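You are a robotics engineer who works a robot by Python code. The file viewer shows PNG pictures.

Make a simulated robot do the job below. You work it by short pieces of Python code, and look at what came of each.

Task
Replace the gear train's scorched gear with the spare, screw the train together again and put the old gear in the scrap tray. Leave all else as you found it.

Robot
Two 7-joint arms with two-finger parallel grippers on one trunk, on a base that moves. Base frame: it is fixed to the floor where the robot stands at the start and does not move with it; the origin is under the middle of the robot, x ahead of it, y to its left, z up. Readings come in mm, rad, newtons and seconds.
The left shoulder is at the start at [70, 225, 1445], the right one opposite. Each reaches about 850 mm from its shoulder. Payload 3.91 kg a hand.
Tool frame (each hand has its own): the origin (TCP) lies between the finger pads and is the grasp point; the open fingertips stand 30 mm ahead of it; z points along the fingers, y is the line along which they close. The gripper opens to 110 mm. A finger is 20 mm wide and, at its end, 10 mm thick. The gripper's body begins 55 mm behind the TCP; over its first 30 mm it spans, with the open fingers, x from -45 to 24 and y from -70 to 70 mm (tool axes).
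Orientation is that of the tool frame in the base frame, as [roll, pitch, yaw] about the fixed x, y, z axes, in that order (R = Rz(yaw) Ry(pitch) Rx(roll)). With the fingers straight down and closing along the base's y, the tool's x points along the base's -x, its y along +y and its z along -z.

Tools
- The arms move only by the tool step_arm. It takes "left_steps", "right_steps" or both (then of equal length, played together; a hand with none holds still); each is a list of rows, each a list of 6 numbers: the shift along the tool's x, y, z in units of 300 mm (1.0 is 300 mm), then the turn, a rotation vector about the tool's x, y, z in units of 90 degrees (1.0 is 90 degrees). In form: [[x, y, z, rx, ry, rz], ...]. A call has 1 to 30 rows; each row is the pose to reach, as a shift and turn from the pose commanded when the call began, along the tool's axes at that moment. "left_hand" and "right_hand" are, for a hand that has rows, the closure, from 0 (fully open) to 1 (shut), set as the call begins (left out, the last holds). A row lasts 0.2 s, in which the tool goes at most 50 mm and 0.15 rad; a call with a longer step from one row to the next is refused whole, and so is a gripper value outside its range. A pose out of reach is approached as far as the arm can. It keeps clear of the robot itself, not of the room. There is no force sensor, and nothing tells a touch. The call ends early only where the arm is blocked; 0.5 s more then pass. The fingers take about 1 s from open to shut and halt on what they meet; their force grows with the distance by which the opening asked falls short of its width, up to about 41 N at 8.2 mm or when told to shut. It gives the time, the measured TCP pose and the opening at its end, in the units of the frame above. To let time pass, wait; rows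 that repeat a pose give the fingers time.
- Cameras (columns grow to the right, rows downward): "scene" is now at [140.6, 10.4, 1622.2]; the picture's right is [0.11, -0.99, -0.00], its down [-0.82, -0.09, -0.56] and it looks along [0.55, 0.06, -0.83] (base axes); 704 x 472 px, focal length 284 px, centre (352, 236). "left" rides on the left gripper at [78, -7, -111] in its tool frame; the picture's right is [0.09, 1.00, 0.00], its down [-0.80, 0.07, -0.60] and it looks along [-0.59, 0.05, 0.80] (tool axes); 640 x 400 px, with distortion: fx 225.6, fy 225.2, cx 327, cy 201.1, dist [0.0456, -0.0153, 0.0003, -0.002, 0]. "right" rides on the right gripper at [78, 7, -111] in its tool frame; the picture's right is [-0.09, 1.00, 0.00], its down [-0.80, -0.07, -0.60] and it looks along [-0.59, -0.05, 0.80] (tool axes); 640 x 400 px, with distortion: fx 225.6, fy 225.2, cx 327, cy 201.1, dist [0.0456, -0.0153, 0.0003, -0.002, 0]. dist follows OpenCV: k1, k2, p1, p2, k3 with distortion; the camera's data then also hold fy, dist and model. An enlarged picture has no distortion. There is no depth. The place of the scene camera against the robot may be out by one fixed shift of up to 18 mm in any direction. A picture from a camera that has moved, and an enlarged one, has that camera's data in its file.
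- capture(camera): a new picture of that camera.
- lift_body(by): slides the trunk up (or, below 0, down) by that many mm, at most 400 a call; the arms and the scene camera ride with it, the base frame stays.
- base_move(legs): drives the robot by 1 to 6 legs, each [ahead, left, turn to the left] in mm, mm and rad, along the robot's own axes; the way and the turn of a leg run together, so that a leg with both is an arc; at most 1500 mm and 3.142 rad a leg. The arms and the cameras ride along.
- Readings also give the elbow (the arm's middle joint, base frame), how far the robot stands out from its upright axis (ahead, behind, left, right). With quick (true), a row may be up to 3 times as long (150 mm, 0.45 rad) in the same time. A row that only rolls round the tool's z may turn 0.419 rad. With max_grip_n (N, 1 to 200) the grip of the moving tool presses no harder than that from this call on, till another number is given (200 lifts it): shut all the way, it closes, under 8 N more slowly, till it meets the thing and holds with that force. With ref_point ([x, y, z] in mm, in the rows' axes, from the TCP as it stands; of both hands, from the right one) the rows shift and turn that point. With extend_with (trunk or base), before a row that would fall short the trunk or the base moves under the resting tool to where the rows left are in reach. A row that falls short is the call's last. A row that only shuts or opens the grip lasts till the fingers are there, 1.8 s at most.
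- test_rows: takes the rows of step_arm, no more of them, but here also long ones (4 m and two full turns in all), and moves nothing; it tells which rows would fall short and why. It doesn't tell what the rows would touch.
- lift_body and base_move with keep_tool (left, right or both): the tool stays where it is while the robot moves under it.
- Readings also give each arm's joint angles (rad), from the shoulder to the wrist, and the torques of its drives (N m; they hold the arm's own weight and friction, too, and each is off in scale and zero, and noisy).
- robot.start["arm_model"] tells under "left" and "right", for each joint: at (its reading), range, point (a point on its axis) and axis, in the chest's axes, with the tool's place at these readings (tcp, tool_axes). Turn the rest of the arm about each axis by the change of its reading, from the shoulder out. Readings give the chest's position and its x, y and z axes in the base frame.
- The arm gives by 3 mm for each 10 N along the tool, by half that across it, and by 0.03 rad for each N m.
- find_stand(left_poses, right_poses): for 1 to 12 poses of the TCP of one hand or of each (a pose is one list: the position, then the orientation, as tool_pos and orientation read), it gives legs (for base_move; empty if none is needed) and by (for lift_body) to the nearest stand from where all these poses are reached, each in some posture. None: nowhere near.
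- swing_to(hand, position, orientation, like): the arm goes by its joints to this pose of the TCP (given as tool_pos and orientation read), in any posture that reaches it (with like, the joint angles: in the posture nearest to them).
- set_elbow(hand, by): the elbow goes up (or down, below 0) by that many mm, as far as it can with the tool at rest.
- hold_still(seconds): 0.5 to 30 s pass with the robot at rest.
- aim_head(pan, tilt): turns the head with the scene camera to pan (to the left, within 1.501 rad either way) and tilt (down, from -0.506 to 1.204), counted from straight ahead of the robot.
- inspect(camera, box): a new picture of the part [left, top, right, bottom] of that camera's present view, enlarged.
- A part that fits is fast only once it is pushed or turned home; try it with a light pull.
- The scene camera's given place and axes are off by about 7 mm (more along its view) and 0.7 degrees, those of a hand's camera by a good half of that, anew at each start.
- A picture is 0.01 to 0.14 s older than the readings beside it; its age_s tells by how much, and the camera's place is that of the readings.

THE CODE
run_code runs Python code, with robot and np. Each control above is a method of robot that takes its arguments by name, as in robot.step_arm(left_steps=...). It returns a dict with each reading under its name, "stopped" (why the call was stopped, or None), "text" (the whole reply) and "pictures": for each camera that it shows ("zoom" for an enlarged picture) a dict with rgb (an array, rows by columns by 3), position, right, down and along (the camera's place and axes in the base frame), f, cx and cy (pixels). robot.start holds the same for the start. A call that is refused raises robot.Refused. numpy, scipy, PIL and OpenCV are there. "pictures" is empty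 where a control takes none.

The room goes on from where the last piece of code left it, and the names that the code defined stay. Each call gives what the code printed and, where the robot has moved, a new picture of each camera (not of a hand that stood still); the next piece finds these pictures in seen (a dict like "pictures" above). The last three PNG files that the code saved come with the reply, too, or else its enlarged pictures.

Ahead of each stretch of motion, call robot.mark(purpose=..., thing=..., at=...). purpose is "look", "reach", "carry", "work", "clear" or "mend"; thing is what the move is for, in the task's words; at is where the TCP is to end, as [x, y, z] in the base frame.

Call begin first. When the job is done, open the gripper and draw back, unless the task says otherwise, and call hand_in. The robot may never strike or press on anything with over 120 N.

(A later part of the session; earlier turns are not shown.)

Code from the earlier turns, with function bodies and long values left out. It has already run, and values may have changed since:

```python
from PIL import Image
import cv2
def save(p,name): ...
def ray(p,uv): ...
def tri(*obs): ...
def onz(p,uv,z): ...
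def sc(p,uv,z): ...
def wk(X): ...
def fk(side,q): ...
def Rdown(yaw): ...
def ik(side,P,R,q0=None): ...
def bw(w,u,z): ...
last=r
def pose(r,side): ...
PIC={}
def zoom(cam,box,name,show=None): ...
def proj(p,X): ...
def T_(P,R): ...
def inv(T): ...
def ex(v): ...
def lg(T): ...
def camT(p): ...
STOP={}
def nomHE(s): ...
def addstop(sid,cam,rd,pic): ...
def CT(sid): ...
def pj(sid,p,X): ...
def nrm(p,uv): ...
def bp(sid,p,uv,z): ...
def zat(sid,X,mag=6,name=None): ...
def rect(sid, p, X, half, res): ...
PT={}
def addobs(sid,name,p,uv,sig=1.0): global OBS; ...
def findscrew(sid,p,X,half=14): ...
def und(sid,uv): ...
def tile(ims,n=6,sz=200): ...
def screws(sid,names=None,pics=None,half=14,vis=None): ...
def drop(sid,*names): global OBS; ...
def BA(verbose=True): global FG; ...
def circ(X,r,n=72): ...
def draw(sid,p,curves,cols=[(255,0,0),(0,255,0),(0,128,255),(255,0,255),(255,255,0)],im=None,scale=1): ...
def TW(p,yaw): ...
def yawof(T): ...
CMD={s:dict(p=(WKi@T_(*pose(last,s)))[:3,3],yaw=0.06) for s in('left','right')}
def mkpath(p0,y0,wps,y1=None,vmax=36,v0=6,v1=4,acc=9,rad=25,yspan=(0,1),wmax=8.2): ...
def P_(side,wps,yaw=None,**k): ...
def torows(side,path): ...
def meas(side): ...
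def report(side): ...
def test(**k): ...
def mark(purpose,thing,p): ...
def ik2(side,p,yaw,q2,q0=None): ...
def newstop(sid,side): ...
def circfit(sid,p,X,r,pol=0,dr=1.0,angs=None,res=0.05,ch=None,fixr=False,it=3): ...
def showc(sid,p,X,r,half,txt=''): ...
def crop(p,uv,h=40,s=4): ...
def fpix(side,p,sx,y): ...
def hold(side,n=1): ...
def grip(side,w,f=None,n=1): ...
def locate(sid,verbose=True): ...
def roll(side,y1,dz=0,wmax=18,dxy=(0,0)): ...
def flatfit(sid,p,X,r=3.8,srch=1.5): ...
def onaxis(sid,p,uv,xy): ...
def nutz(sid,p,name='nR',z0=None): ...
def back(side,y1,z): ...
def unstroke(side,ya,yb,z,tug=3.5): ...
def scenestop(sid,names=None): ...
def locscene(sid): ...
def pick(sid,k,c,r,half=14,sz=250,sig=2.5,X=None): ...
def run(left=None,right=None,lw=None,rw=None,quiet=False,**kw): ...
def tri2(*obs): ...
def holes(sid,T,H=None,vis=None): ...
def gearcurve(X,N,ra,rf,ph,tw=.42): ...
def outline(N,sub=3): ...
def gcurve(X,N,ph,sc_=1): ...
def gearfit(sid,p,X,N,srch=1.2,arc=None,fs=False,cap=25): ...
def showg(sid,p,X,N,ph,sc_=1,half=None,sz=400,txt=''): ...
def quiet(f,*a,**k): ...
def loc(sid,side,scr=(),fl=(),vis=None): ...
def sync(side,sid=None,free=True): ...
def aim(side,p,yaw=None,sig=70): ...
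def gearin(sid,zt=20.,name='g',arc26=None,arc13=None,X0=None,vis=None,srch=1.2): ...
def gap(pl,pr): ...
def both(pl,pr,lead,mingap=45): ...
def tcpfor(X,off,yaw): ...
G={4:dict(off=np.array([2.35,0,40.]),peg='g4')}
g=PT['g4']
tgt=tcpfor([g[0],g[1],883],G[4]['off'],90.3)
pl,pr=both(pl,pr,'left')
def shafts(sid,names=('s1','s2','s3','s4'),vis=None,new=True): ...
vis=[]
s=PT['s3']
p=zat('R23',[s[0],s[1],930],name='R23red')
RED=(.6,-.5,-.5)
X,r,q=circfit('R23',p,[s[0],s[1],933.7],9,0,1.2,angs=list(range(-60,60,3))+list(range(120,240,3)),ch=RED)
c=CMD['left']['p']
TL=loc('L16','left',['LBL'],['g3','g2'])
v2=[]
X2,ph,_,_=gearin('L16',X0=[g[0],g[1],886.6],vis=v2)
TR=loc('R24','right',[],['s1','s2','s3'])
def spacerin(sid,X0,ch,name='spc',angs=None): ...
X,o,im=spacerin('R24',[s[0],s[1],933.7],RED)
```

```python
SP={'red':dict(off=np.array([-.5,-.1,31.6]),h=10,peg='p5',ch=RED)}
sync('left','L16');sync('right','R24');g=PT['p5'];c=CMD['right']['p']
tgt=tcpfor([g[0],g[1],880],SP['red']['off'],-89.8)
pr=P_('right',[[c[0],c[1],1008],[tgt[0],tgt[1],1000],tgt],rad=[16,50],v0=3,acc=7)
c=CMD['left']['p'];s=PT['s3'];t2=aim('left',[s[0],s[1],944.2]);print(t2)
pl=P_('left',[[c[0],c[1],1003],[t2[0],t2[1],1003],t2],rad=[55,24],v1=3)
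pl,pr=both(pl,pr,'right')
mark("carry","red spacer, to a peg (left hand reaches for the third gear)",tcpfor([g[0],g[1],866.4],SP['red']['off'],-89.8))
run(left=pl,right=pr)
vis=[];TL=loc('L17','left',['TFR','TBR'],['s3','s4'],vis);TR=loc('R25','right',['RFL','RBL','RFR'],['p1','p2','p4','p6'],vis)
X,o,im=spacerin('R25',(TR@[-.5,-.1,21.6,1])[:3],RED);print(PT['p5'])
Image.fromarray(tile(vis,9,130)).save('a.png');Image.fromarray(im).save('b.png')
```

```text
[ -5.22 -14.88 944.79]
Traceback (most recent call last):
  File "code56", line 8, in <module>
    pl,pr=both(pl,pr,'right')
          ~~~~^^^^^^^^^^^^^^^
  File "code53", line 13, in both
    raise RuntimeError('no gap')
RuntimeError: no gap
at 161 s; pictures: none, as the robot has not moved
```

```python
print(gap(pl[-1:],pr[-1:]))
pl,pr=both(pl,pr,'right',28)
mark("carry","red spacer, to a peg (left hand reaches for the third gear)",tcpfor([g[0],g[1],866.4],SP['red']['off'],-89.8))
run(left=pl,right=pr)
vis=[];TL=loc('L17','left',['TFR','TBR'],['s3','s4'],vis);TR=loc('R25','right',['RFL','RBL','RFR'],['p1','p2','p4','p6'],vis)
X,o,im=spacerin('R25',(TR@[-.5,-.1,21.6,1])[:3],RED);print(PT['p5'])
Image.fromarray(tile(vis,9,130)).save('a.png');Image.fromarray(im).save('b.png')
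```

```text
32
rows 19 18 delay 0 gap 32
left cmd [ -5.22 -14.88 944.79] 90.3 meas-cmd [-0.55 -1.13 -0.89] dyaw 0.12 zaxis mrad [-2.6   0.98] w 45.6 
   q [ 0.08 -0.05 -0.68  1.5   0.53 -1.59  1.73] tq [ 7.5  -5.02  0.07  8.71  0.05  0.02 -0.07]
right cmd [  20.67 -260.91  911.6 ] -89.8 meas-cmd [0.68 1.23 0.3 ] dyaw -0.22 zaxis mrad [-4.59  1.  ] w 17.3 
   q [-0.06 -0.    0.03  1.57  0.04 -1.51  1.49] tq [ 8.37 -0.27  0.05  8.06 -0.1  -0.08 -0.02]
L17 tcp [ -5.23 -16.27 943.93] yaw 90.4 z [-2.62  1.12] n 2 bad [] res 0.33 vs read [ 0.54 -0.25  0.03]
   used ['s3', 's4']
R25 tcp [  21.65 -260.    912.57] yaw -89.73 z [-4.77  1.72] n 5 bad [] res 0.42 vs read [ 0.3  -0.32  0.67]
   used ['RFL', 'p1', 'p2', 'p4', 'p6']
spacer [  21.45 -260.45  890.97] 9.43 0.98 in tool [-0.48 -0.1  21.6 ]
[  20.57 -261.41  870.88]
at 166 s; pictures: scene, right, left, a.png, b.png
```

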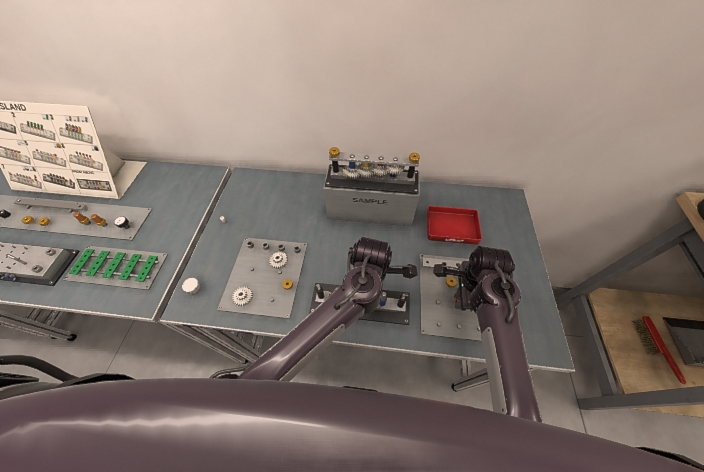

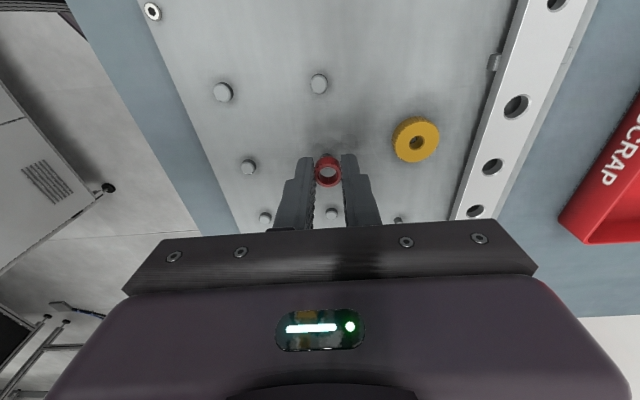

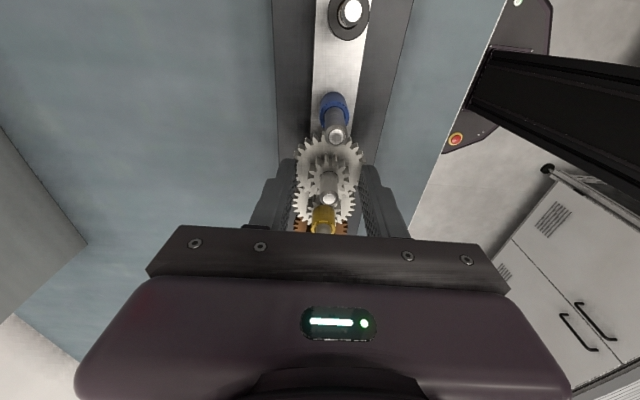

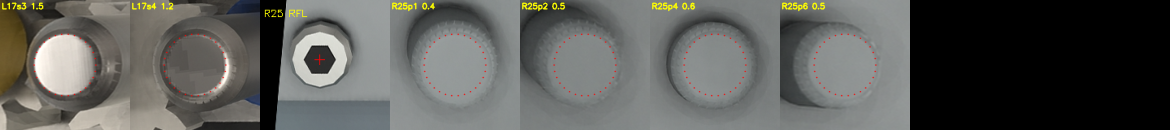

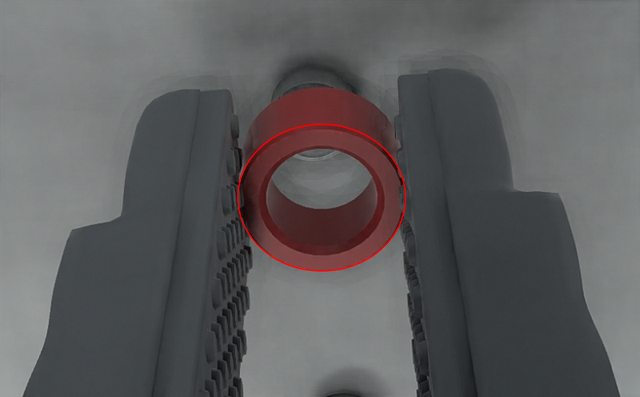

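```python
sync('left','L17');sync('right','R25');c=CMD['right']['p']
run(right=P_('right',[[c[0]-.7,c[1]-.6,c[2]-5],[c[0]-.7,c[1]-.6,897.4]],vmax=5,v0=4,v1=2.5,acc=3,rad=2))
TR=loc('R26','right',['RFL'],['p1','p2','p4','p6']);X,o,im=spacerin('R26',(TR@[-.5,-.1,21.6,1])[:3],RED)
assert TR[2,3]<899.6 and abs(o[0]+.5)<.5
run(left=hold('left'),right=hold('right'),lw=0,rw=36,max_grip_n=28)
TR=loc('R27','right',['RFL'],['p1','p2','p4','p6']);X,o,im=spacerin('R27',[g[0],g[1],876.4],RED);SP['red']['X']=X
TL=loc('L18','left',[],['s3','s4']);v2=[];X2,ph,_,_=gearin('L18',X0=[s[0],s[1],923.8],vis=v2)
Image.fromarray(np.hstack([cv2.resize(v2[0],(397,397)),im])).save('a.png')
```

```text
right cmd [  20.95 -260.6   897.4 ] -89.8 meas-cmd [-0.33 -0.11 -0.2 ] dyaw -0.22 zaxis mrad [-4.59  1.  ] w 17.3 
   q [-0.05 -0.01  0.04  1.52  0.05 -1.47  1.49] tq [ 8.74 -0.91 -0.1   8.06 -0.01 -0.03 -0.01]
R26 tcp [  20.63 -260.75  897.53] yaw -89.74 z [-5.47  2.99] n 4 bad [] res 0.45 vs read [ 0.01 -0.04  0.33]
   used ['RFL', 'p1', 'p2', 'p4']
spacer [  20.4  -261.18  875.93] 9.42 0.87 in tool [-0.49 -0.11 21.6 ]
left cmd [ -5.23 -16.27 943.93] 90.3 meas-cmd [-1.05  0.3  -0.23] dyaw 0.06 zaxis mrad [1.57 3.01] w 28.6 
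   q [ 0.08 -0.05 -0.69  1.5   0.54 -1.59  1.74] tq [ 8.01 -5.94  0.27  8.54 -0.05 -0.01 -0.07]
right cmd [  20.95 -260.6   897.4 ] -89.8 meas-cmd [-0.37  0.11  0.  ] dyaw -0.22 zaxis mrad [-4.59  3.  ] w 36.2 
   q [-0.05 -0.01  0.04  1.52  0.04 -1.47  1.49] tq [ 8.54 -0.16 -0.1   7.64 -0.06 -0.1   0.  ]
R27 tcp [  20.44 -260.48  897.42] yaw -89.75 z [-5.13  4.24] n 4 bad [] res 0.41 vs read [-0.14  0.02  0.02]
   used ['RFL', 'p1', 'p2', 'p4']
spacer [  19.99 -260.98  876.4 ] 7.9 0.51 in tool [-0.59 -0.34 21.02]
L18 tcp [ -5.73 -15.72 943.63] yaw 90.32 z [1.55 2.81] n 2 bad [] res 0.52 vs read [ 0.55  0.24 -0.07]
   used ['s3', 's4']
wheel [ -5.55 -16.67 911.7 ] 6.77 0.61 in tool [ 1.04 -0.12 31.93] | pinion [ -5.67 -16.77 923.8 ] 6.47 0.25 [ 1.1  -0.02 19.83]
at 169 s; pictures: scene, right, left, a.png
```

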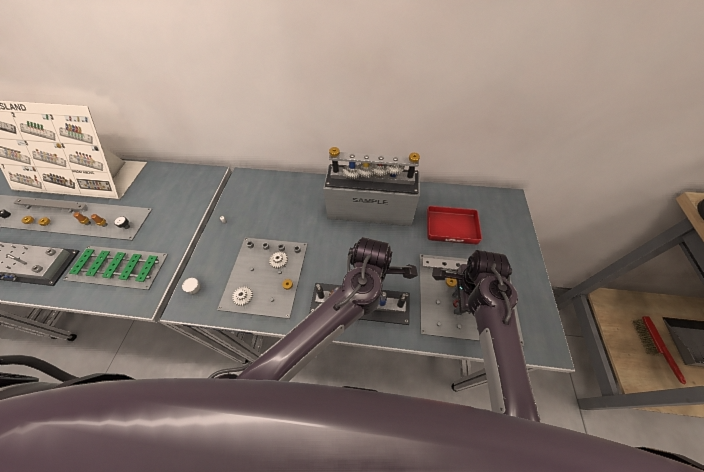

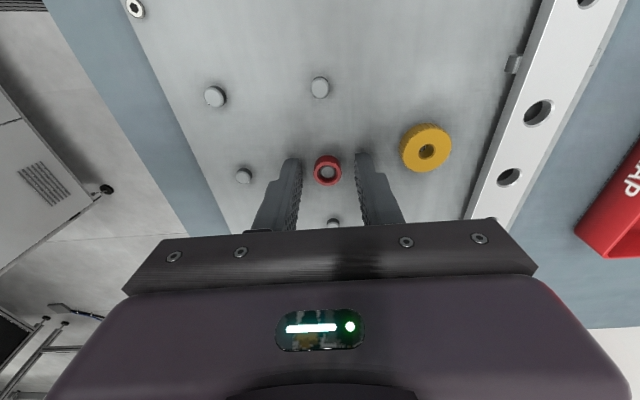

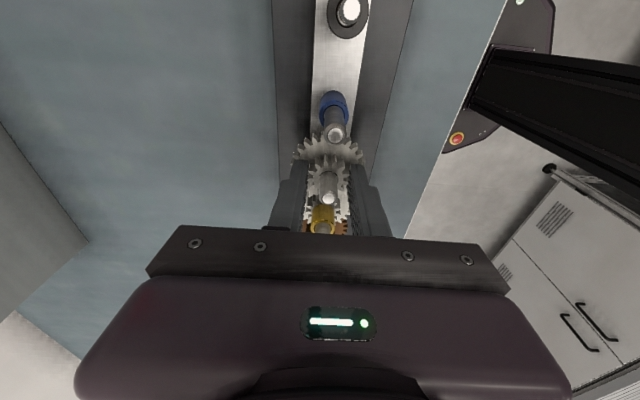

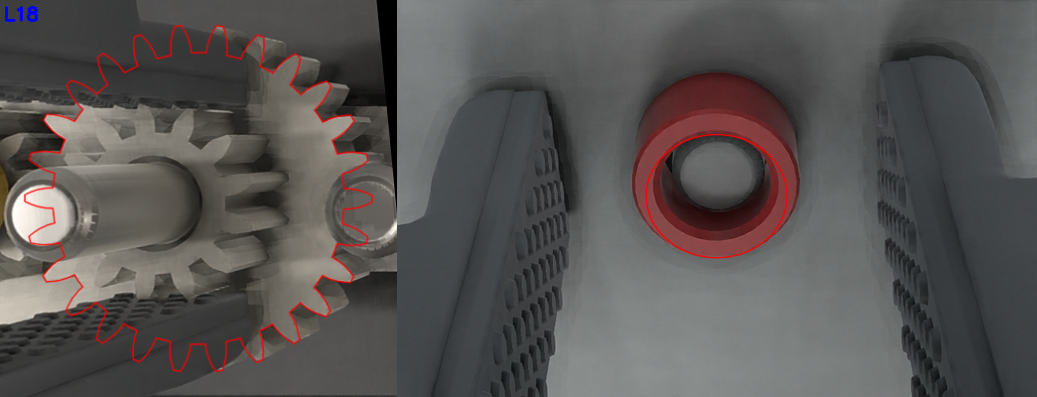

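```python
SP['red']['X']=np.array([20.4,-261.2,875.9])
G[3]=dict(off=np.array([1.05,-.1,40.]),peg='g2')
sync('left','L18');sync('right','R27');c=CMD['left']['p'];g=PT['g2']
tgt=aim('left',tcpfor([g[0],g[1],883],G[3]['off'],90.3))
pl=P_('left',[[c[0],c[1],1020],[tgt[0],tgt[1],1010],tgt],rad=[18,55],v0=3,acc=6)
c=CMD['right']['p'];s=PT['s2'];t2=aim('right',[s[0],s[1],950])
pr=P_('right',[[c[0],c[1],1004],[t2[0],t2[1],1004],t2],rad=[55,24],v1=3)
pl,pr=both(pl,pr,'left',30)
mark("carry","third gear, to a peg (right hand reaches for the yellow spacer)",tcpfor([g[0],g[1],866.4],G[3]['off'],90.3))
run(left=pl,right=pr)
vis=[];TL=loc('L19','left',['LBL','LFL'],['g1','g3'],vis);TR=loc('R28','right',[],['s1','s2','s3'],vis)
v2=[];gearin('L19',X0=(TL@[1.05,0,19.9,1])[:3],vis=v2);print(g)
YEL=(.5,.5,-1.);X,o,im=spacerin('R28',[s[0],s[1],933.7],YEL)
Image.fromarray(tile(vis,8,140)).save('a.png');Image.fromarray(np.hstack([cv2.resize(v2[0],(397,397)),im])).save('b.png')
```

```text
rows 23 21 delay 4 gap 39
left cmd [ 58.63 332.44 922.63] 90.3 meas-cmd [2.35 1.42 0.27] dyaw 0.06 zaxis mrad [0.59 1.  ] w 28.6 
   q [ 0.15  0.02  0.26  1.38  0.32 -1.52  0.99] tq [ 9.86  4.19 -0.34  8.74  0.02 -0.02  0.02]
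right cmd [ -4.88  23.42 951.04] -89.8 meas-cmd [ 0.77 -1.2   0.76] dyaw -0.22 zaxis mrad [-4.59  1.  ] w 36.2 
   q [ 0.13 -0.1  -0.7   1.44  0.2  -1.6   2.08] tq [ 8.68 -7.47  0.16  8.1  -0.13 -0.1  -0.02]
L19 tcp [ 59.66 333.65 923.34] yaw 90.41 z [0.77 0.77] n 4 bad [] res 0.37 vs read [-1.32 -0.21  0.44]
   used ['LBL', 'LFL', 'g1', 'g3']
R28 tcp [ -4.65  22.84 951.62] yaw -89.98 z [-4.62  1.02] n 2 bad [] res 0.3 vs read [-0.54  0.62 -0.18]
   used ['s1', 's2']
wheel [ 59.74 332.69 891.34] 6.89 0.87 in tool [ 0.99 -0.05 32.  ] | pinion [ 59.78 332.42 903.44] 15.74 0.06 [ 1.24 -0.1  19.9 ]
[ 59.13 332.24 873.63]
spacer [ -5.35  22.44 933.7 ] 9.21 0.64 in tool [-0.42 -0.62 17.92]
at 174 s; pictures: scene, right, left, a.png, b.png
```

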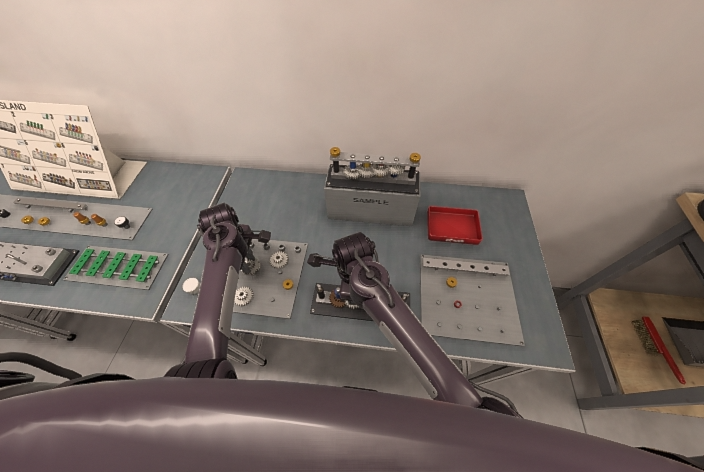

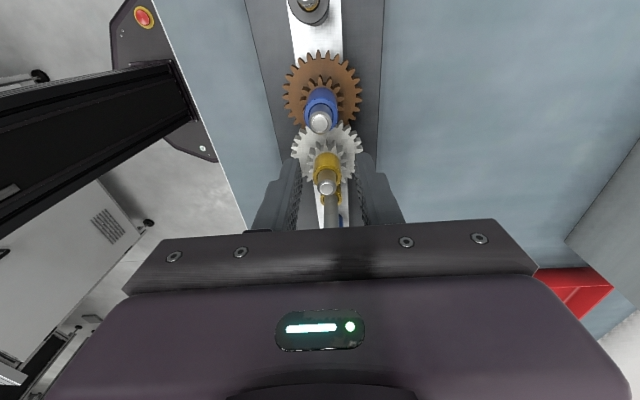

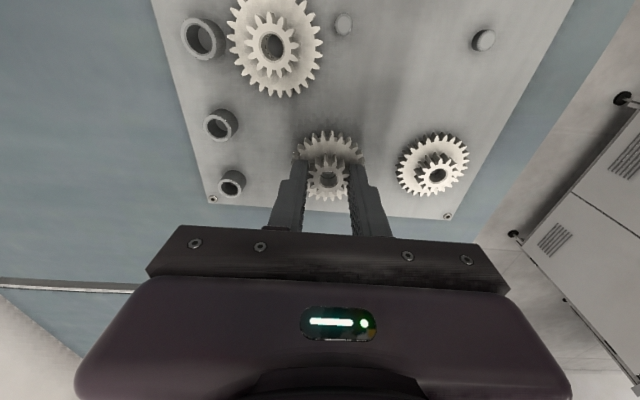

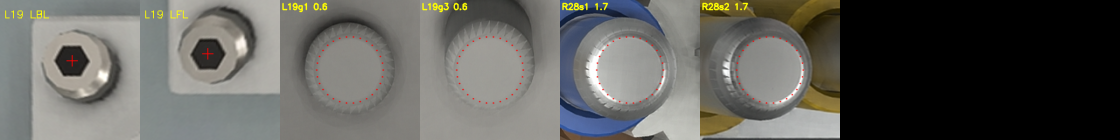

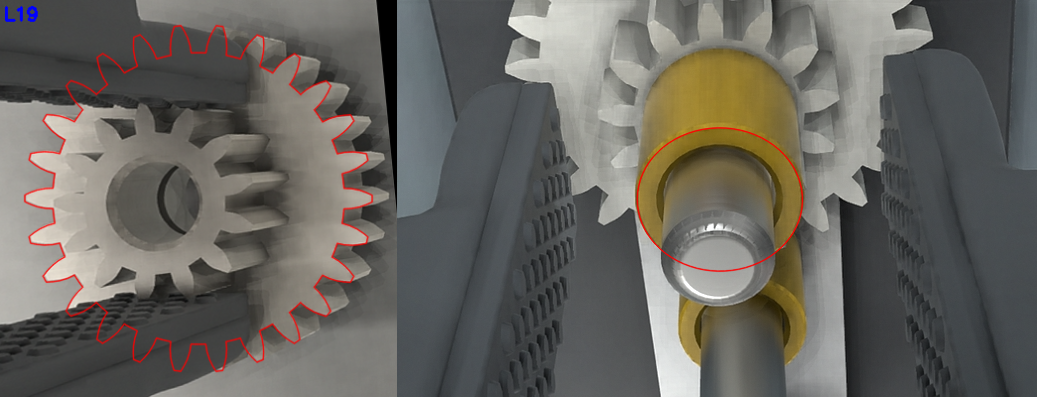

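```python
sync('left','L19');sync('right','R28');c=CMD['left']['p']
run(left=P_('left',[[c[0]-.4,c[1]-.3,c[2]-5],[c[0]-.4,c[1]-.3,905.4]],vmax=5,v0=4,v1=2.5,acc=3,rad=2))
TL=loc('L20','left',['LBL','LFL'],['g1','g3']);X2,ph,_,_=gearin('L20',X0=(TL@[1,0,19.9,1])[:3])
assert TL[2,3]<907.6
run(left=hold('left'),right=hold('right'),lw=46,rw=0,max_grip_n=22)
TL=loc('L21','left',['LBL','LFL'],['g1','g3']);v2=[];X2,ph,_,_=gearin('L21',X0=[g[0],g[1],886.6],vis=v2);G[3].update(X=X2,ph=ph)
TR=loc('R29','right',[],['s1','s2']);X,o,im=spacerin('R29',[s[0],s[1],933.7],YEL)
Image.fromarray(np.hstack([cv2.resize(v2[0],(397,397)),im])).save('a.png')
```

```text
left cmd [ 59.26 333.35 905.4 ] 90.3 meas-cmd [-1.   -1.59  0.2 ] dyaw 0.06 zaxis mrad [-0.6  1. ] w 28.6 
   q [ 0.16  0.01  0.28  1.32  0.32 -1.47  0.99] tq [ 9.85  3.67  0.15  7.39 -0.05  0.31 -0.08]
L20 tcp [ 58.57 331.84 906.62] yaw 90.43 z [-0.32  1.53] n 4 bad [] res 0.45 vs read [0.3  0.09 1.02]
   used ['LBL', 'LFL', 'g1', 'g3']
wheel [ 58.64 330.9  874.62] 6.82 0.96 in tool [ 0.99 -0.08 32.  ] | pinion [ 59.34 332.93 886.72] 4.2 0.1 [-1.05 -0.79 19.9 ]
left cmd [ 59.26 333.35 905.4 ] 90.3 meas-cmd [-1.23 -2.36 -0.8 ] dyaw 0.18 zaxis mrad [-3.57 -3.03] w 45.5 
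   q [ 0.16  0.01  0.28  1.32  0.32 -1.47  0.99] tq [10.11  3.26 -0.42  8.47 -0.03  0.05 -0.01]
right cmd [ -4.65  22.84 951.62] -89.8 meas-cmd [ 0.18 -0.41 -0.12] dyaw -0.1 zaxis mrad [ 0.41 -4.  ] w 17.5 
   q [ 0.13 -0.1  -0.71  1.44  0.2  -1.6   2.09] tq [ 9.17 -8.21  0.24  7.67 -0.16 -0.02 -0.04]
L21 tcp [ 58.93 332.22 905.43] yaw 90.48 z [-2.45 -1.54] n 4 bad [] res 0.39 vs read [0.9  1.23 0.83]
   used ['LBL', 'LFL', 'g1', 'g3']
wheel [ 58.83 331.34 874.5 ] 6.77 0.97 in tool [ 0.83  0.03 30.93] | pinion [ 58.69 331.3  886.6 ] 6.34 0.14 [ 0.89  0.2  18.84]
R29 tcp [ -5.19  22.36 952.3 ] yaw -89.9 z [ 0.37 -4.24] n 2 bad [] res 0.44 vs read [-0.72 -0.08  0.8 ]
   used ['s1', 's2']
spacer [ -5.25  22.42 933.7 ] 9.33 0.6 in tool [ 0.14 -0.07 18.6 ]
at 177 s; pictures: scene, right, left, a.png
```

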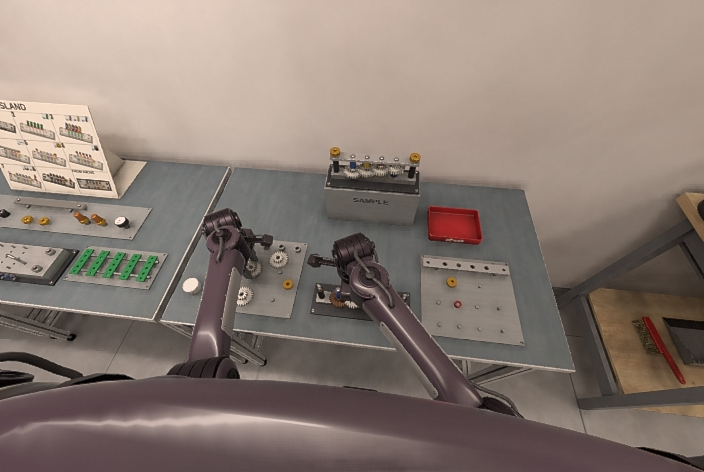

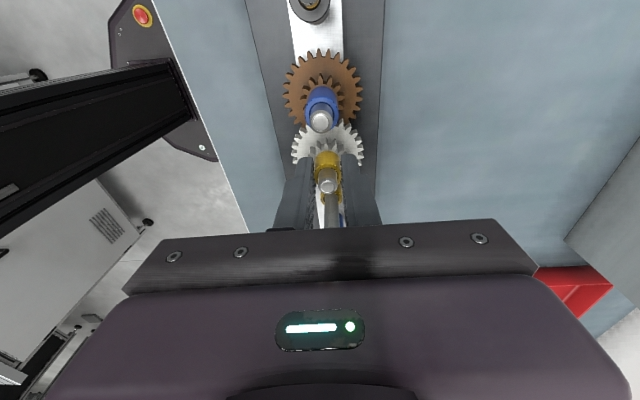

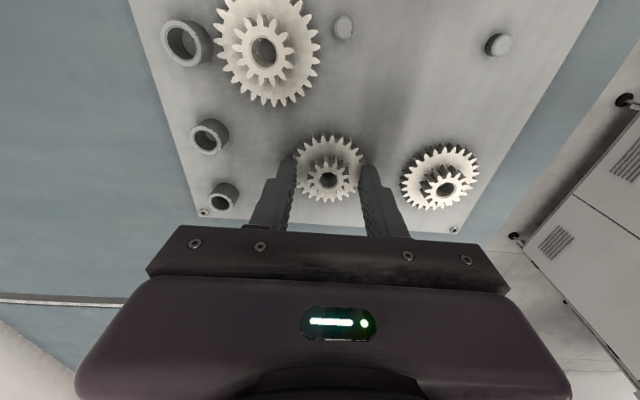

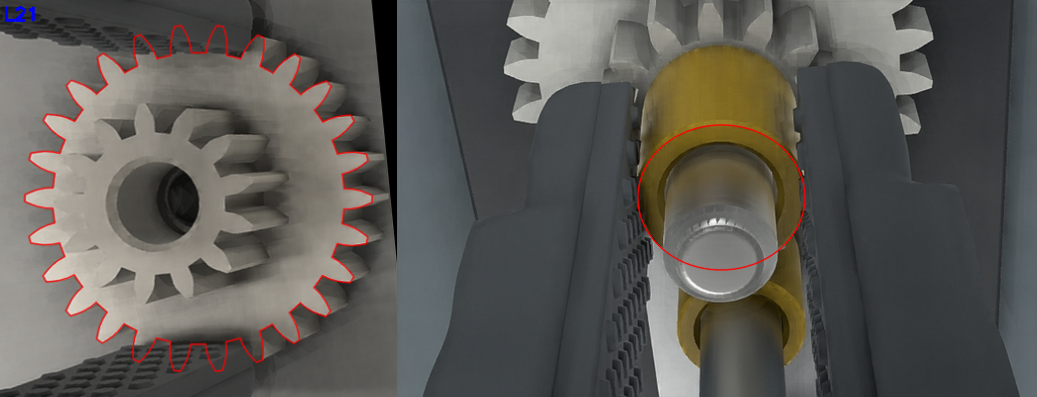

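```python
SP['yellow']=dict(off=np.array([.1,-.1,38.6]),h=20,peg='p2',ch=YEL)
sync('left','L21');sync('right','R29');g=PT['p2'];c=CMD['right']['p']
tgt=aim('right',tcpfor([g[0],g[1],880],SP['yellow']['off'],-89.8))
pr=P_('right',[[c[0],c[1],1014],[tgt[0],tgt[1],1006],tgt],rad=[16,50],v0=3,acc=7)
c=CMD['left']['p'];s=PT['s2'];t2=aim('left',[s[0],s[1],934.2]);print(t2)
pl=P_('left',[[c[0],c[1],1003],[t2[0],t2[1],1003],t2],rad=[55,24],v1=3)
pl,pr=both(pl,pr,'right',30)
mark("carry","yellow spacer, to a peg (left hand reaches for the second gear)",tcpfor([g[0],g[1],866],SP['yellow']['off'],-89.8))
run(left=pl,right=pr)
vis=[];TL=loc('L22','left',[],['s2','s3','s4'],vis);TR=loc('R30','right',['RFL','RBL','RFR'],['p1','p4','p6'],vis)
X,o,im=spacerin('R30',(TR@[.1,-.1,18.6,1])[:3],YEL);print(g)
Image.fromarray(tile(vis,9,130)).save('a.png');Image.fromarray(im).save('b.png')
```

```text
[ -5.02  22.96 934.71]
rows 20 19 delay 1 gap 59
left cmd [ -5.02  22.96 934.71] 90.3 meas-cmd [ 0.02 -2.66 -1.01] dyaw 0.12 zaxis mrad [-3.59 -0.03] w 45.5 
   q [ 0.03 -0.02 -0.6   1.53  0.55 -1.57  1.63] tq [ 7.72 -4.87 -0.31  8.11 -0.04  0.06 -0.05]
right cmd [ -40.13 -262.6   919.89] -89.8 meas-cmd [ 0.66 -0.76 -1.79] dyaw -0.1 zaxis mrad [-1.59 -4.  ] w 17.5 
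   q [-0.26 -0.01  0.03  1.77  0.08 -1.51  1.46] tq [ 5.4  -0.27 -0.09  8.27 -0.01 -0.07  0.03]
L22 tcp [ -4.42  21.37 934.68] yaw 90.45 z [-3.69 -0.09] n 3 bad [] res 0.34 vs read [0.58 1.07 0.98]
   used ['s2', 's3', 's4']
R30 tcp [ -39.21 -261.94  917.81] yaw -89.86 z [-1.6  -3.94] n 3 bad [] res 0.24 vs read [ 0.26  1.42 -0.29]
   used ['p1', 'p4', 'p6']
spacer [ -39.37 -261.75  899.21] 9.26 0.83 in tool [ 0.27 -0.13 18.6 ]
[ -39.69 -261.55  870.88]
at 182 s; pictures: scene, right, left, a.png, b.png
```

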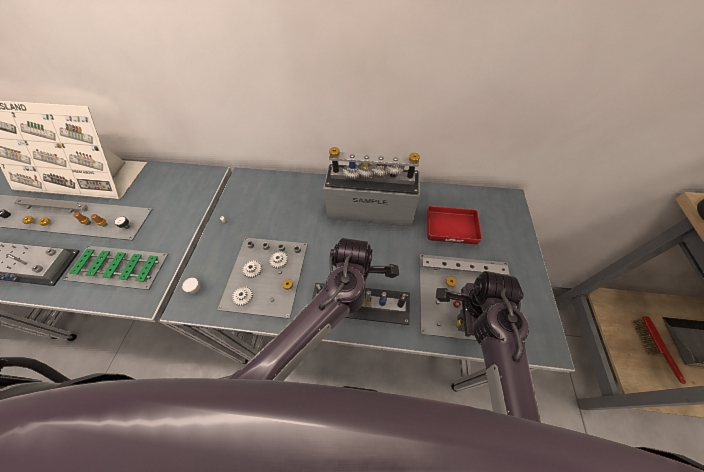

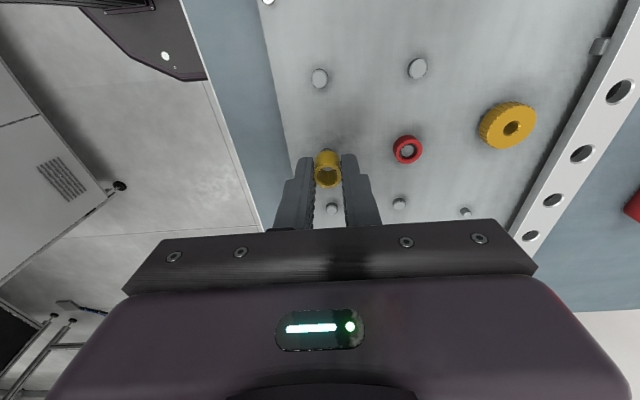

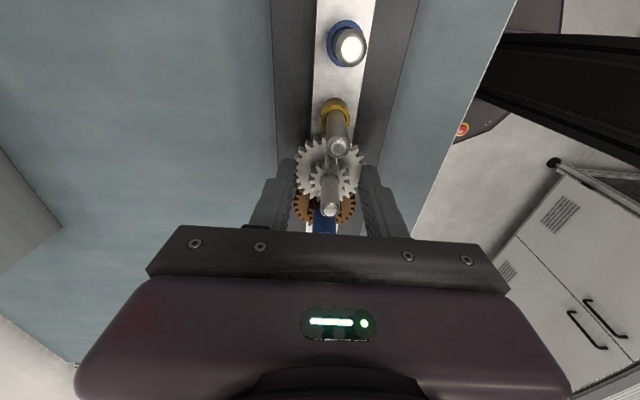

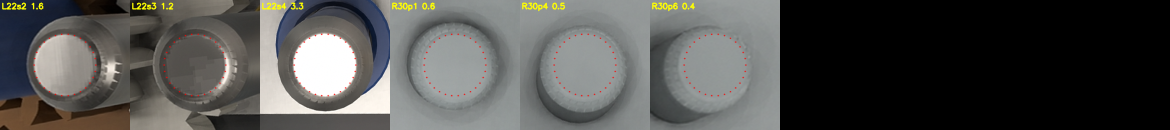

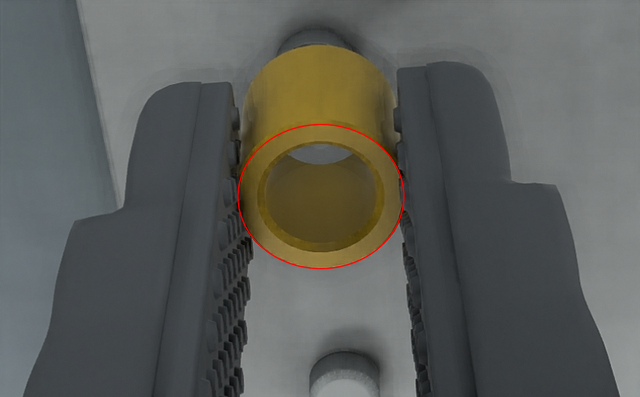

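```python
sync('left','L22');sync('right','R30');c=CMD['right']['p'];cl=CMD['left']['p']
run(right=P_('right',[[c[0]-.2,c[1],903.9]],vmax=5,v0=4,v1=2.5,acc=3),left=P_('left',[[cl[0]-.6,cl[1],934.0]],v0=1,v1=1))
TR=loc('R31','right',[],['p1','p4','p6']);X,o,im=spacerin('R31',(TR@[.1,-.1,18.6,1])[:3],YEL)
assert TR[2,3]<906 and abs(o[0]-.2)<.5
run(left=hold('left'),right=hold('right'),lw=0,rw=36,max_grip_n=28)
TR=loc('R32','right',[],['p1','p4','p6']);X,o,im=spacerin('R32',[g[0],g[1],885.9],YEL);SP['yellow']['X']=X
TL=loc('L23','left',[],['s2','s3','s4']);v2=[];X2,ph,_,_=gearin('L23',X0=[s[0],s[1],913.8],vis=v2)
Image.fromarray(np.hstack([cv2.resize(v2[0],(397,397)),im])).save('a.png')
```

```text
left cmd [ -5.02  21.37 934.  ] 90.3 meas-cmd [-0.25  1.52 -1.8 ] dyaw 0.12 zaxis mrad [-3.59 -0.03] w 45.5 
   q [ 0.03 -0.02 -0.59  1.53  0.54 -1.57  1.63] tq [ 7.16 -4.67 -0.16  8.54 -0.09  0.09  0.01]
right cmd [ -39.41 -261.94  903.9 ] -89.8 meas-cmd [-0.89 -1.06  1.2 ] dyaw -0.1 zaxis mrad [-1.59 -2.  ] w 17.5 
   q [-0.25 -0.01  0.04  1.73  0.08 -1.48  1.45] tq [ 5.64 -0.54 -0.13  8.06 -0.07 -0.09  0.01]
R31 tcp [ -39.83 -262.14  904.93] yaw -89.88 z [-1.39 -2.16] n 3 bad [] res 0.36 vs read [ 0.48  0.87 -0.17]
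   used ['p1', 'p4', 'p6']
spacer [ -39.95 -261.57  886.33] 9.52 0.98 in tool [ 0.61 -0.1  18.6 ]
left cmd [ -5.02  21.37 934.  ] 90.3 meas-cmd [-0.63  1.63 -1.4 ] dyaw 0.18 zaxis mrad [-0.42  1.  ] w 28.5 
   q [ 0.03 -0.02 -0.6   1.53  0.55 -1.57  1.63] tq [ 7.71 -5.11  0.39  8.51 -0.15  0.   -0.05]
right cmd [ -39.41 -261.94  903.9 ] -89.8 meas-cmd [ 0.7  -0.29  1.7 ] dyaw -0.1 zaxis mrad [-1.59 -2.  ] w 36.8 
   q [-0.25 -0.01  0.04  1.73  0.08 -1.48  1.46] tq [ 5.76 -0.68  0.    7.86 -0.05 -0.09  0.  ]
R32 tcp [ -39.07 -261.59  905.26] yaw -89.91 z [-1.91 -2.01] n 2 bad [] res 0.34 vs read [-0.36  0.64 -0.34]
   used ['p1', 'p4']
spacer [ -39.25 -260.18  885.9 ] 9.41 1.0 in tool [ 1.45 -0.14 19.36]
L23 tcp [ -5.54  22.77 933.72] yaw 90.55 z [-0.44  1.08] n 3 bad [] res 0.36 vs read [ 0.12 -0.24  1.12]
   used ['s2', 's3', 's4']
wheel [ -5.54  22.68 901.7 ] 6.79 0.59 in tool [ 0.12 -0.   32.02] | pinion [ -5.22  22.61 913.8 ] 7.99 0.28 [ 0.18 -0.32 19.92]
at 185 s; pictures: scene, right, left, a.png
```

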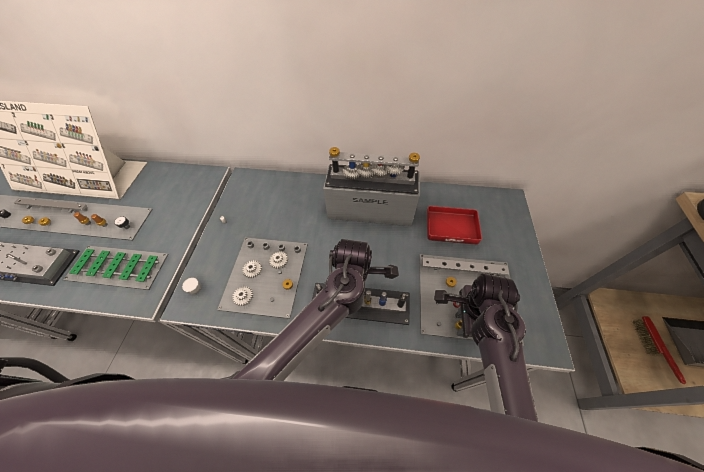

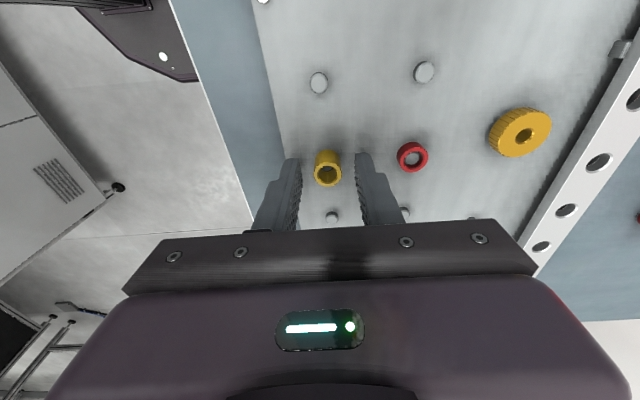

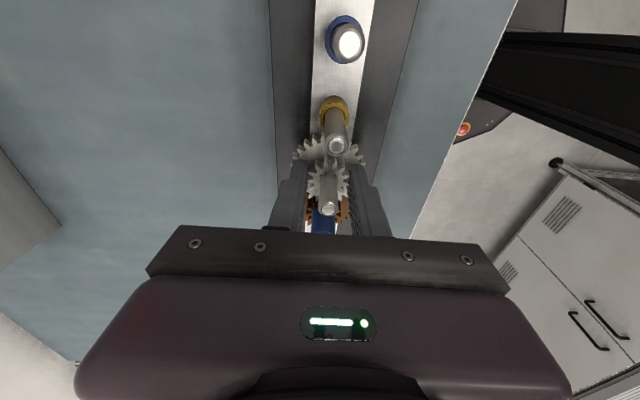

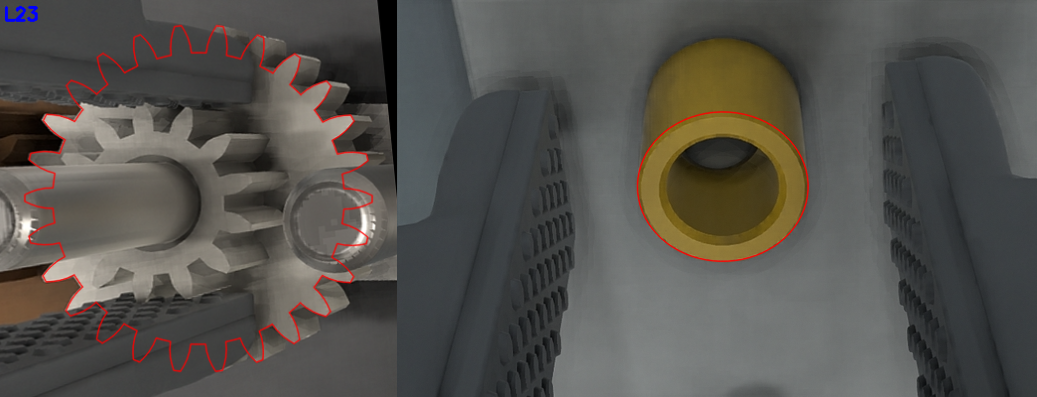

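```python
G[2]=dict(off=np.array([.1,0,40.]),peg='g3')
sync('left','L23');sync('right','R32');c=CMD['left']['p'];g=PT['g3']
tgt=aim('left',tcpfor([g[0],g[1],883],G[2]['off'],90.3))
pl=P_('left',[[c[0],c[1],1020],[tgt[0],tgt[1],1012],tgt],rad=[18,50],v0=3,acc=6)
mark("carry","second gear, to a peg",tcpfor([g[0],g[1],866.4],G[2]['off'],90.3))
run(left=pl)
vis=[];TL=loc('L24','left',['LBL','LFL','LFR','LBR'],['g1'],vis)
v2=[];X2,ph,_,_=gearin('L24',X0=(TL@[.1,0,19.9,1])[:3],vis=v2);print(g)
Image.fromarray(tile(vis+v2[:1],6,170)).save('a.png')
```

```text
left cmd [-25.76 246.96 922.94] 90.3 meas-cmd [-0.19  2.11  1.46] dyaw 0.06 zaxis mrad [-0.61  2.  ] w 28.5 
   q [-0.18 -0.02  0.04  1.72  0.47 -1.53  1.06] tq [ 5.31  1.3  -0.14  8.41  0.03  0.07  0.01]
L24 tcp [-26.16 247.36 924.64] yaw 90.41 z [-0.17  1.35] n 3 bad [] res 0.17 vs read [-0.21 -1.71  0.24]
   used ['LFR', 'LBR', 'g1']
wheel [-26.16 247.24 892.64] 6.68 0.85 in tool [ 0.16 -0.01 32.  ] | pinion [-26.33 247.38 904.74] 5.93 0.25 [ 0.01  0.16 19.9 ]
[-25.99 247.62 873.63]
at 189 s; pictures: scene, left, a.png
```

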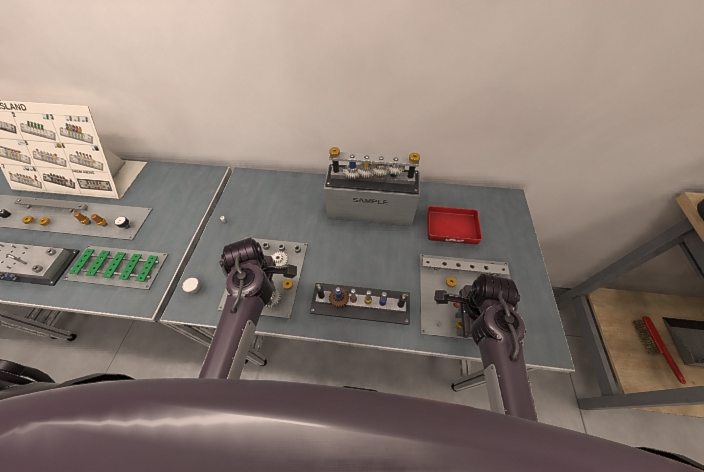

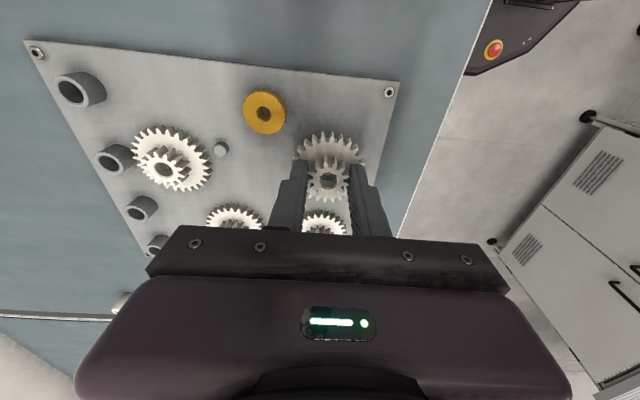

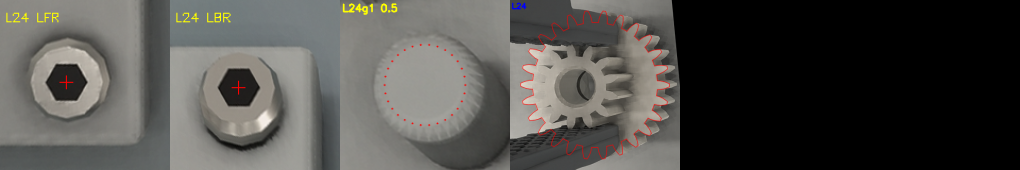

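```python
sync('left','L24');c=CMD['left']['p']
run(left=P_('left',[[c[0],c[1],905.4]],vmax=5,v0=4,v1=2.5,acc=3))
TL=loc('L25','left',['LFR','LBR'],['g1']);assert TL[2,3]<907.6
run(left=hold('left'),lw=44,quiet=True)
TL=loc('L26','left',['LFR','LBR'],['g1']);X2,ph,_,_=gearin('L26',X0=[g[0],g[1],886.6]);G[2].update(X=X2,ph=ph)
sync('left','L26');c=CMD['left']['p'];sp=PT['sp'];t1=aim('left',[sp[0],sp[1],907.3],24)
pl=P_('left',[[c[0],c[1],945],[t1[0],t1[1],945],t1],24.,rad=20,v1=3,yspan=(16,-16))
c=CMD['right']['p'];s=PT['s1'];t2=aim('right',[s[0],s[1],948])
pr=P_('right',[[c[0],c[1],1004],[t2[0],t2[1],1004],t2],rad=[55,24],v1=3)
pl,pr=both(pl,pr,'left',30)
mark("reach","blue spacer (left hand reaches for the spare gear)",[s[0],s[1],948])
run(left=pl,right=pr)
vis=[];TL=loc('L27','left',['LBL','LBR'],['g1'],vis);TR=loc('R33','right',['TFL','TBL'],['s1','s2'],vis)
v2=[];gearin('L27',X0=sp,vis=v2)
BLU=(-.8,-.2,1.);X,o,im=spacerin('R33',[s[0],s[1],933.7],BLU)
Image.fromarray(tile(vis,8,140)).save('a.png');Image.fromarray(np.hstack([cv2.resize(v2[0],(397,397)),im])).save('b.png')
```

```text
left cmd [-26.16 247.36 905.4 ] 90.3 meas-cmd [ 0.52  0.99 -0.4 ] dyaw 0.18 zaxis mrad [0.58 1.  ] w 28.5 
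   q [-0.17 -0.05  0.07  1.66  0.46 -1.48  1.04] tq [ 5.81  0.99 -0.76  7.71 -0.02 -0.05  0.02]
L25 tcp [-26.06 247.34 905.49] yaw 90.41 z [0.39 0.52] n 2 bad [] res 0.27 vs read [-0.41 -1.01  0.49]
   used ['LFR', 'g1']
L26 tcp [-25.65 247.95 904.61] yaw 90.41 z [-0.42  1.7 ] n 2 bad [] res 0.25 vs read [ 0.86 -0.66  0.11]
   used ['LFR', 'g1']
wheel [-25.22 246.94 874.5 ] 6.67 0.94 in tool [ 1.06 -0.43 30.11] | pinion [-25.27 246.85 886.6 ] 6.56 0.51 [ 1.13 -0.38 18.01]
rows 12 18 delay 0 gap 36
Traceback (most recent call last):
  File "code64", line 13, in <module>
    run(left=pl,right=pr)
    ~~~^^^^^^^^^^^^^^^^^^
  File "code33", line 10, in run
    if not t.startswith('every'): raise RuntimeError(t)
                                  ^^^^^^^^^^^^^^^^^^^^^
RuntimeError: right hand would fall short: row 14, 15, 16, 17, 18 (row 14: the arm would meet the robot's body; short by 14.0 mm and 0.0 rad; the last pose is in reach with the trunk moved by -200.0 mm; with extend_with the robot looks for a place from which the rows are in reach)
at 191 s; pictures: scene, left, 631_zoom.png, 632_zoom.png, 633_zoom.png
```

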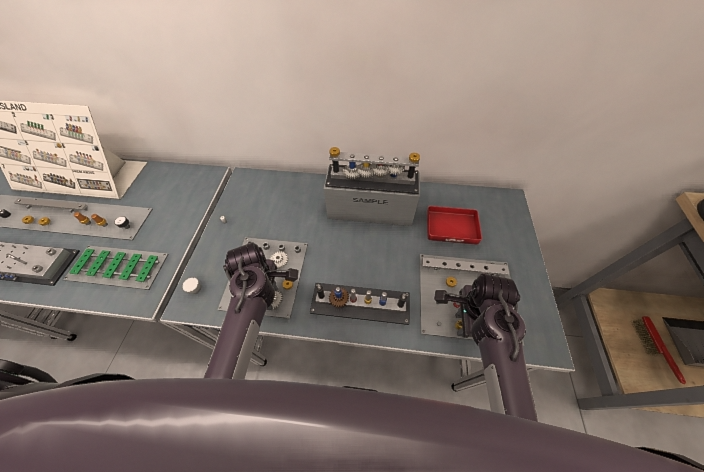

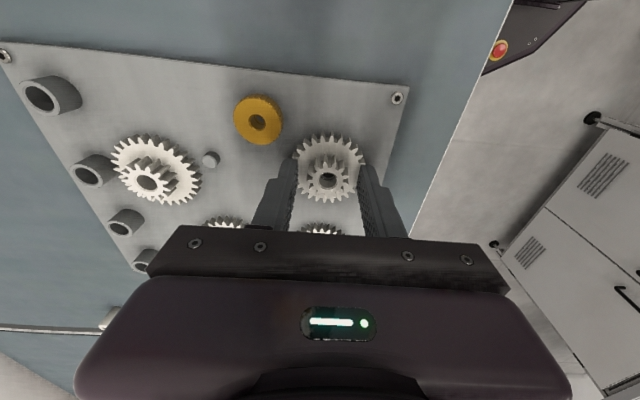

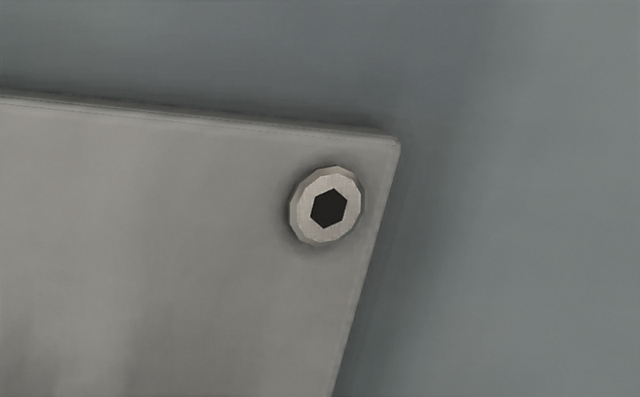

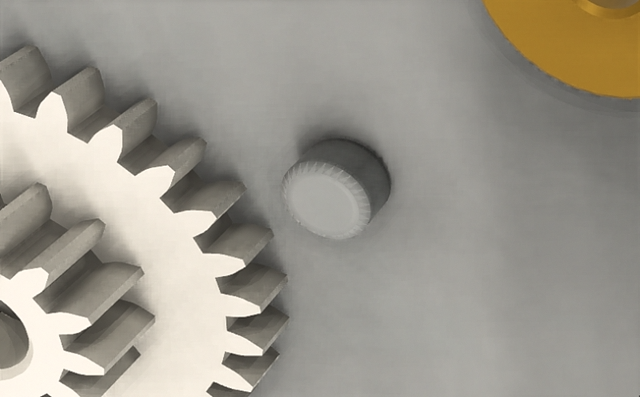

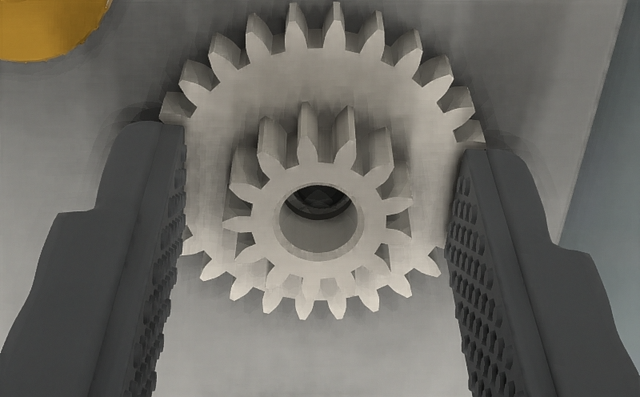

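```python
def tst(pl=None,pr=None):
    n=max(len(pl or []),len(pr or []));a={}
    for s_,p in(('left',pl),('right',pr)):
        if p: a[s_+'_steps']=torows(s_,p+[p[-1]]*(n-len(p)))
    return robot.test_rows(**a)['text'][:230]
c=CMD['right']['p'];cl=CMD['left']['p']
plfar=P_('left',[[cl[0],cl[1],960],[40,380,1000]],45.)
for yw in(-89.8,-60,-30,0):
    for zz in(948,923):
        prx=P_('right',[[c[0],c[1],1004],[t2[0],t2[1],1004],[t2[0],t2[1],zz]],yw,rad=[55,24],v1=3,yspan=(.1,.8))
        print(yw,zz,'| far:',tst(plfar,prx)[:110],'| spare:',tst(pl,prx)[:110])
```

```text
-89.8 948 | far: right hand would fall short: row 14, 15, 16, 17, 18 (row 14: the arm would meet the robot's body; short by 14. | spare: right hand would fall short: row 14, 15, 16, 17, 18 (row 14: the arm would meet the robot's body; short by 14.
-89.8 923 | far: right hand would fall short: row 14, 15, 16, 17, 18, 19 (row 14: the arm would meet the robot's body; short by | spare: right hand would fall short: row 14, 15, 16, 17, 18, 19 (row 14: the arm would meet the robot's body; short by
-60 948 | far: right hand would fall short: row 13, 14, 15, 16, 17, 18 (row 13: the arm would meet the robot's body; short by | spare: right hand would fall short: row 13, 14, 15, 16, 17, 18 (row 13: the arm would meet the robot's body; short by
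-60 923 | far: right hand would fall short: row 13, 14, 15, 16, 17, 18, 19 (row 13: the arm would meet the robot's body; shor | spare: right hand would fall short: row 13, 14, 15, 16, 17, 18, 19 (row 13: the arm would meet the robot's body; shor
-30 948 | far: right hand would fall short: row 14, 15, 16, 17, 18 (row 14: the arm would meet the robot's body; short by 14. | spare: right hand would fall short: row 14, 15, 16, 17, 18 (row 14: the arm would meet the robot's body; short by 14.
-30 923 | far: right hand would fall short: row 14, 15, 16, 17, 18, 19 (row 14: the arm would meet the robot's body; short by | spare: right hand would fall short: row 14, 15, 16, 17, 18, 19 (row 14: the arm would meet the robot's body; short by
0 948 | far: right hand would fall short: row 16, 17, 18, 19, 20 (row 16: the arm would meet the robot's body; short by 15. | spare: right hand would fall short: row 16, 17, 18, 19, 20 (row 16: the arm would meet the robot's body; short by 15.
0 923 | far: right hand would fall short: row 15, 16, 17, 18, 19, 20, 21 (row 15: the arm would meet the robot's body; shor | spare: right hand would fall short: row 15, 16, 17, 18, 19, 20, 21 (row 15: the arm would meet the robot's body; shor
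at 191 s; pictures: scene
```

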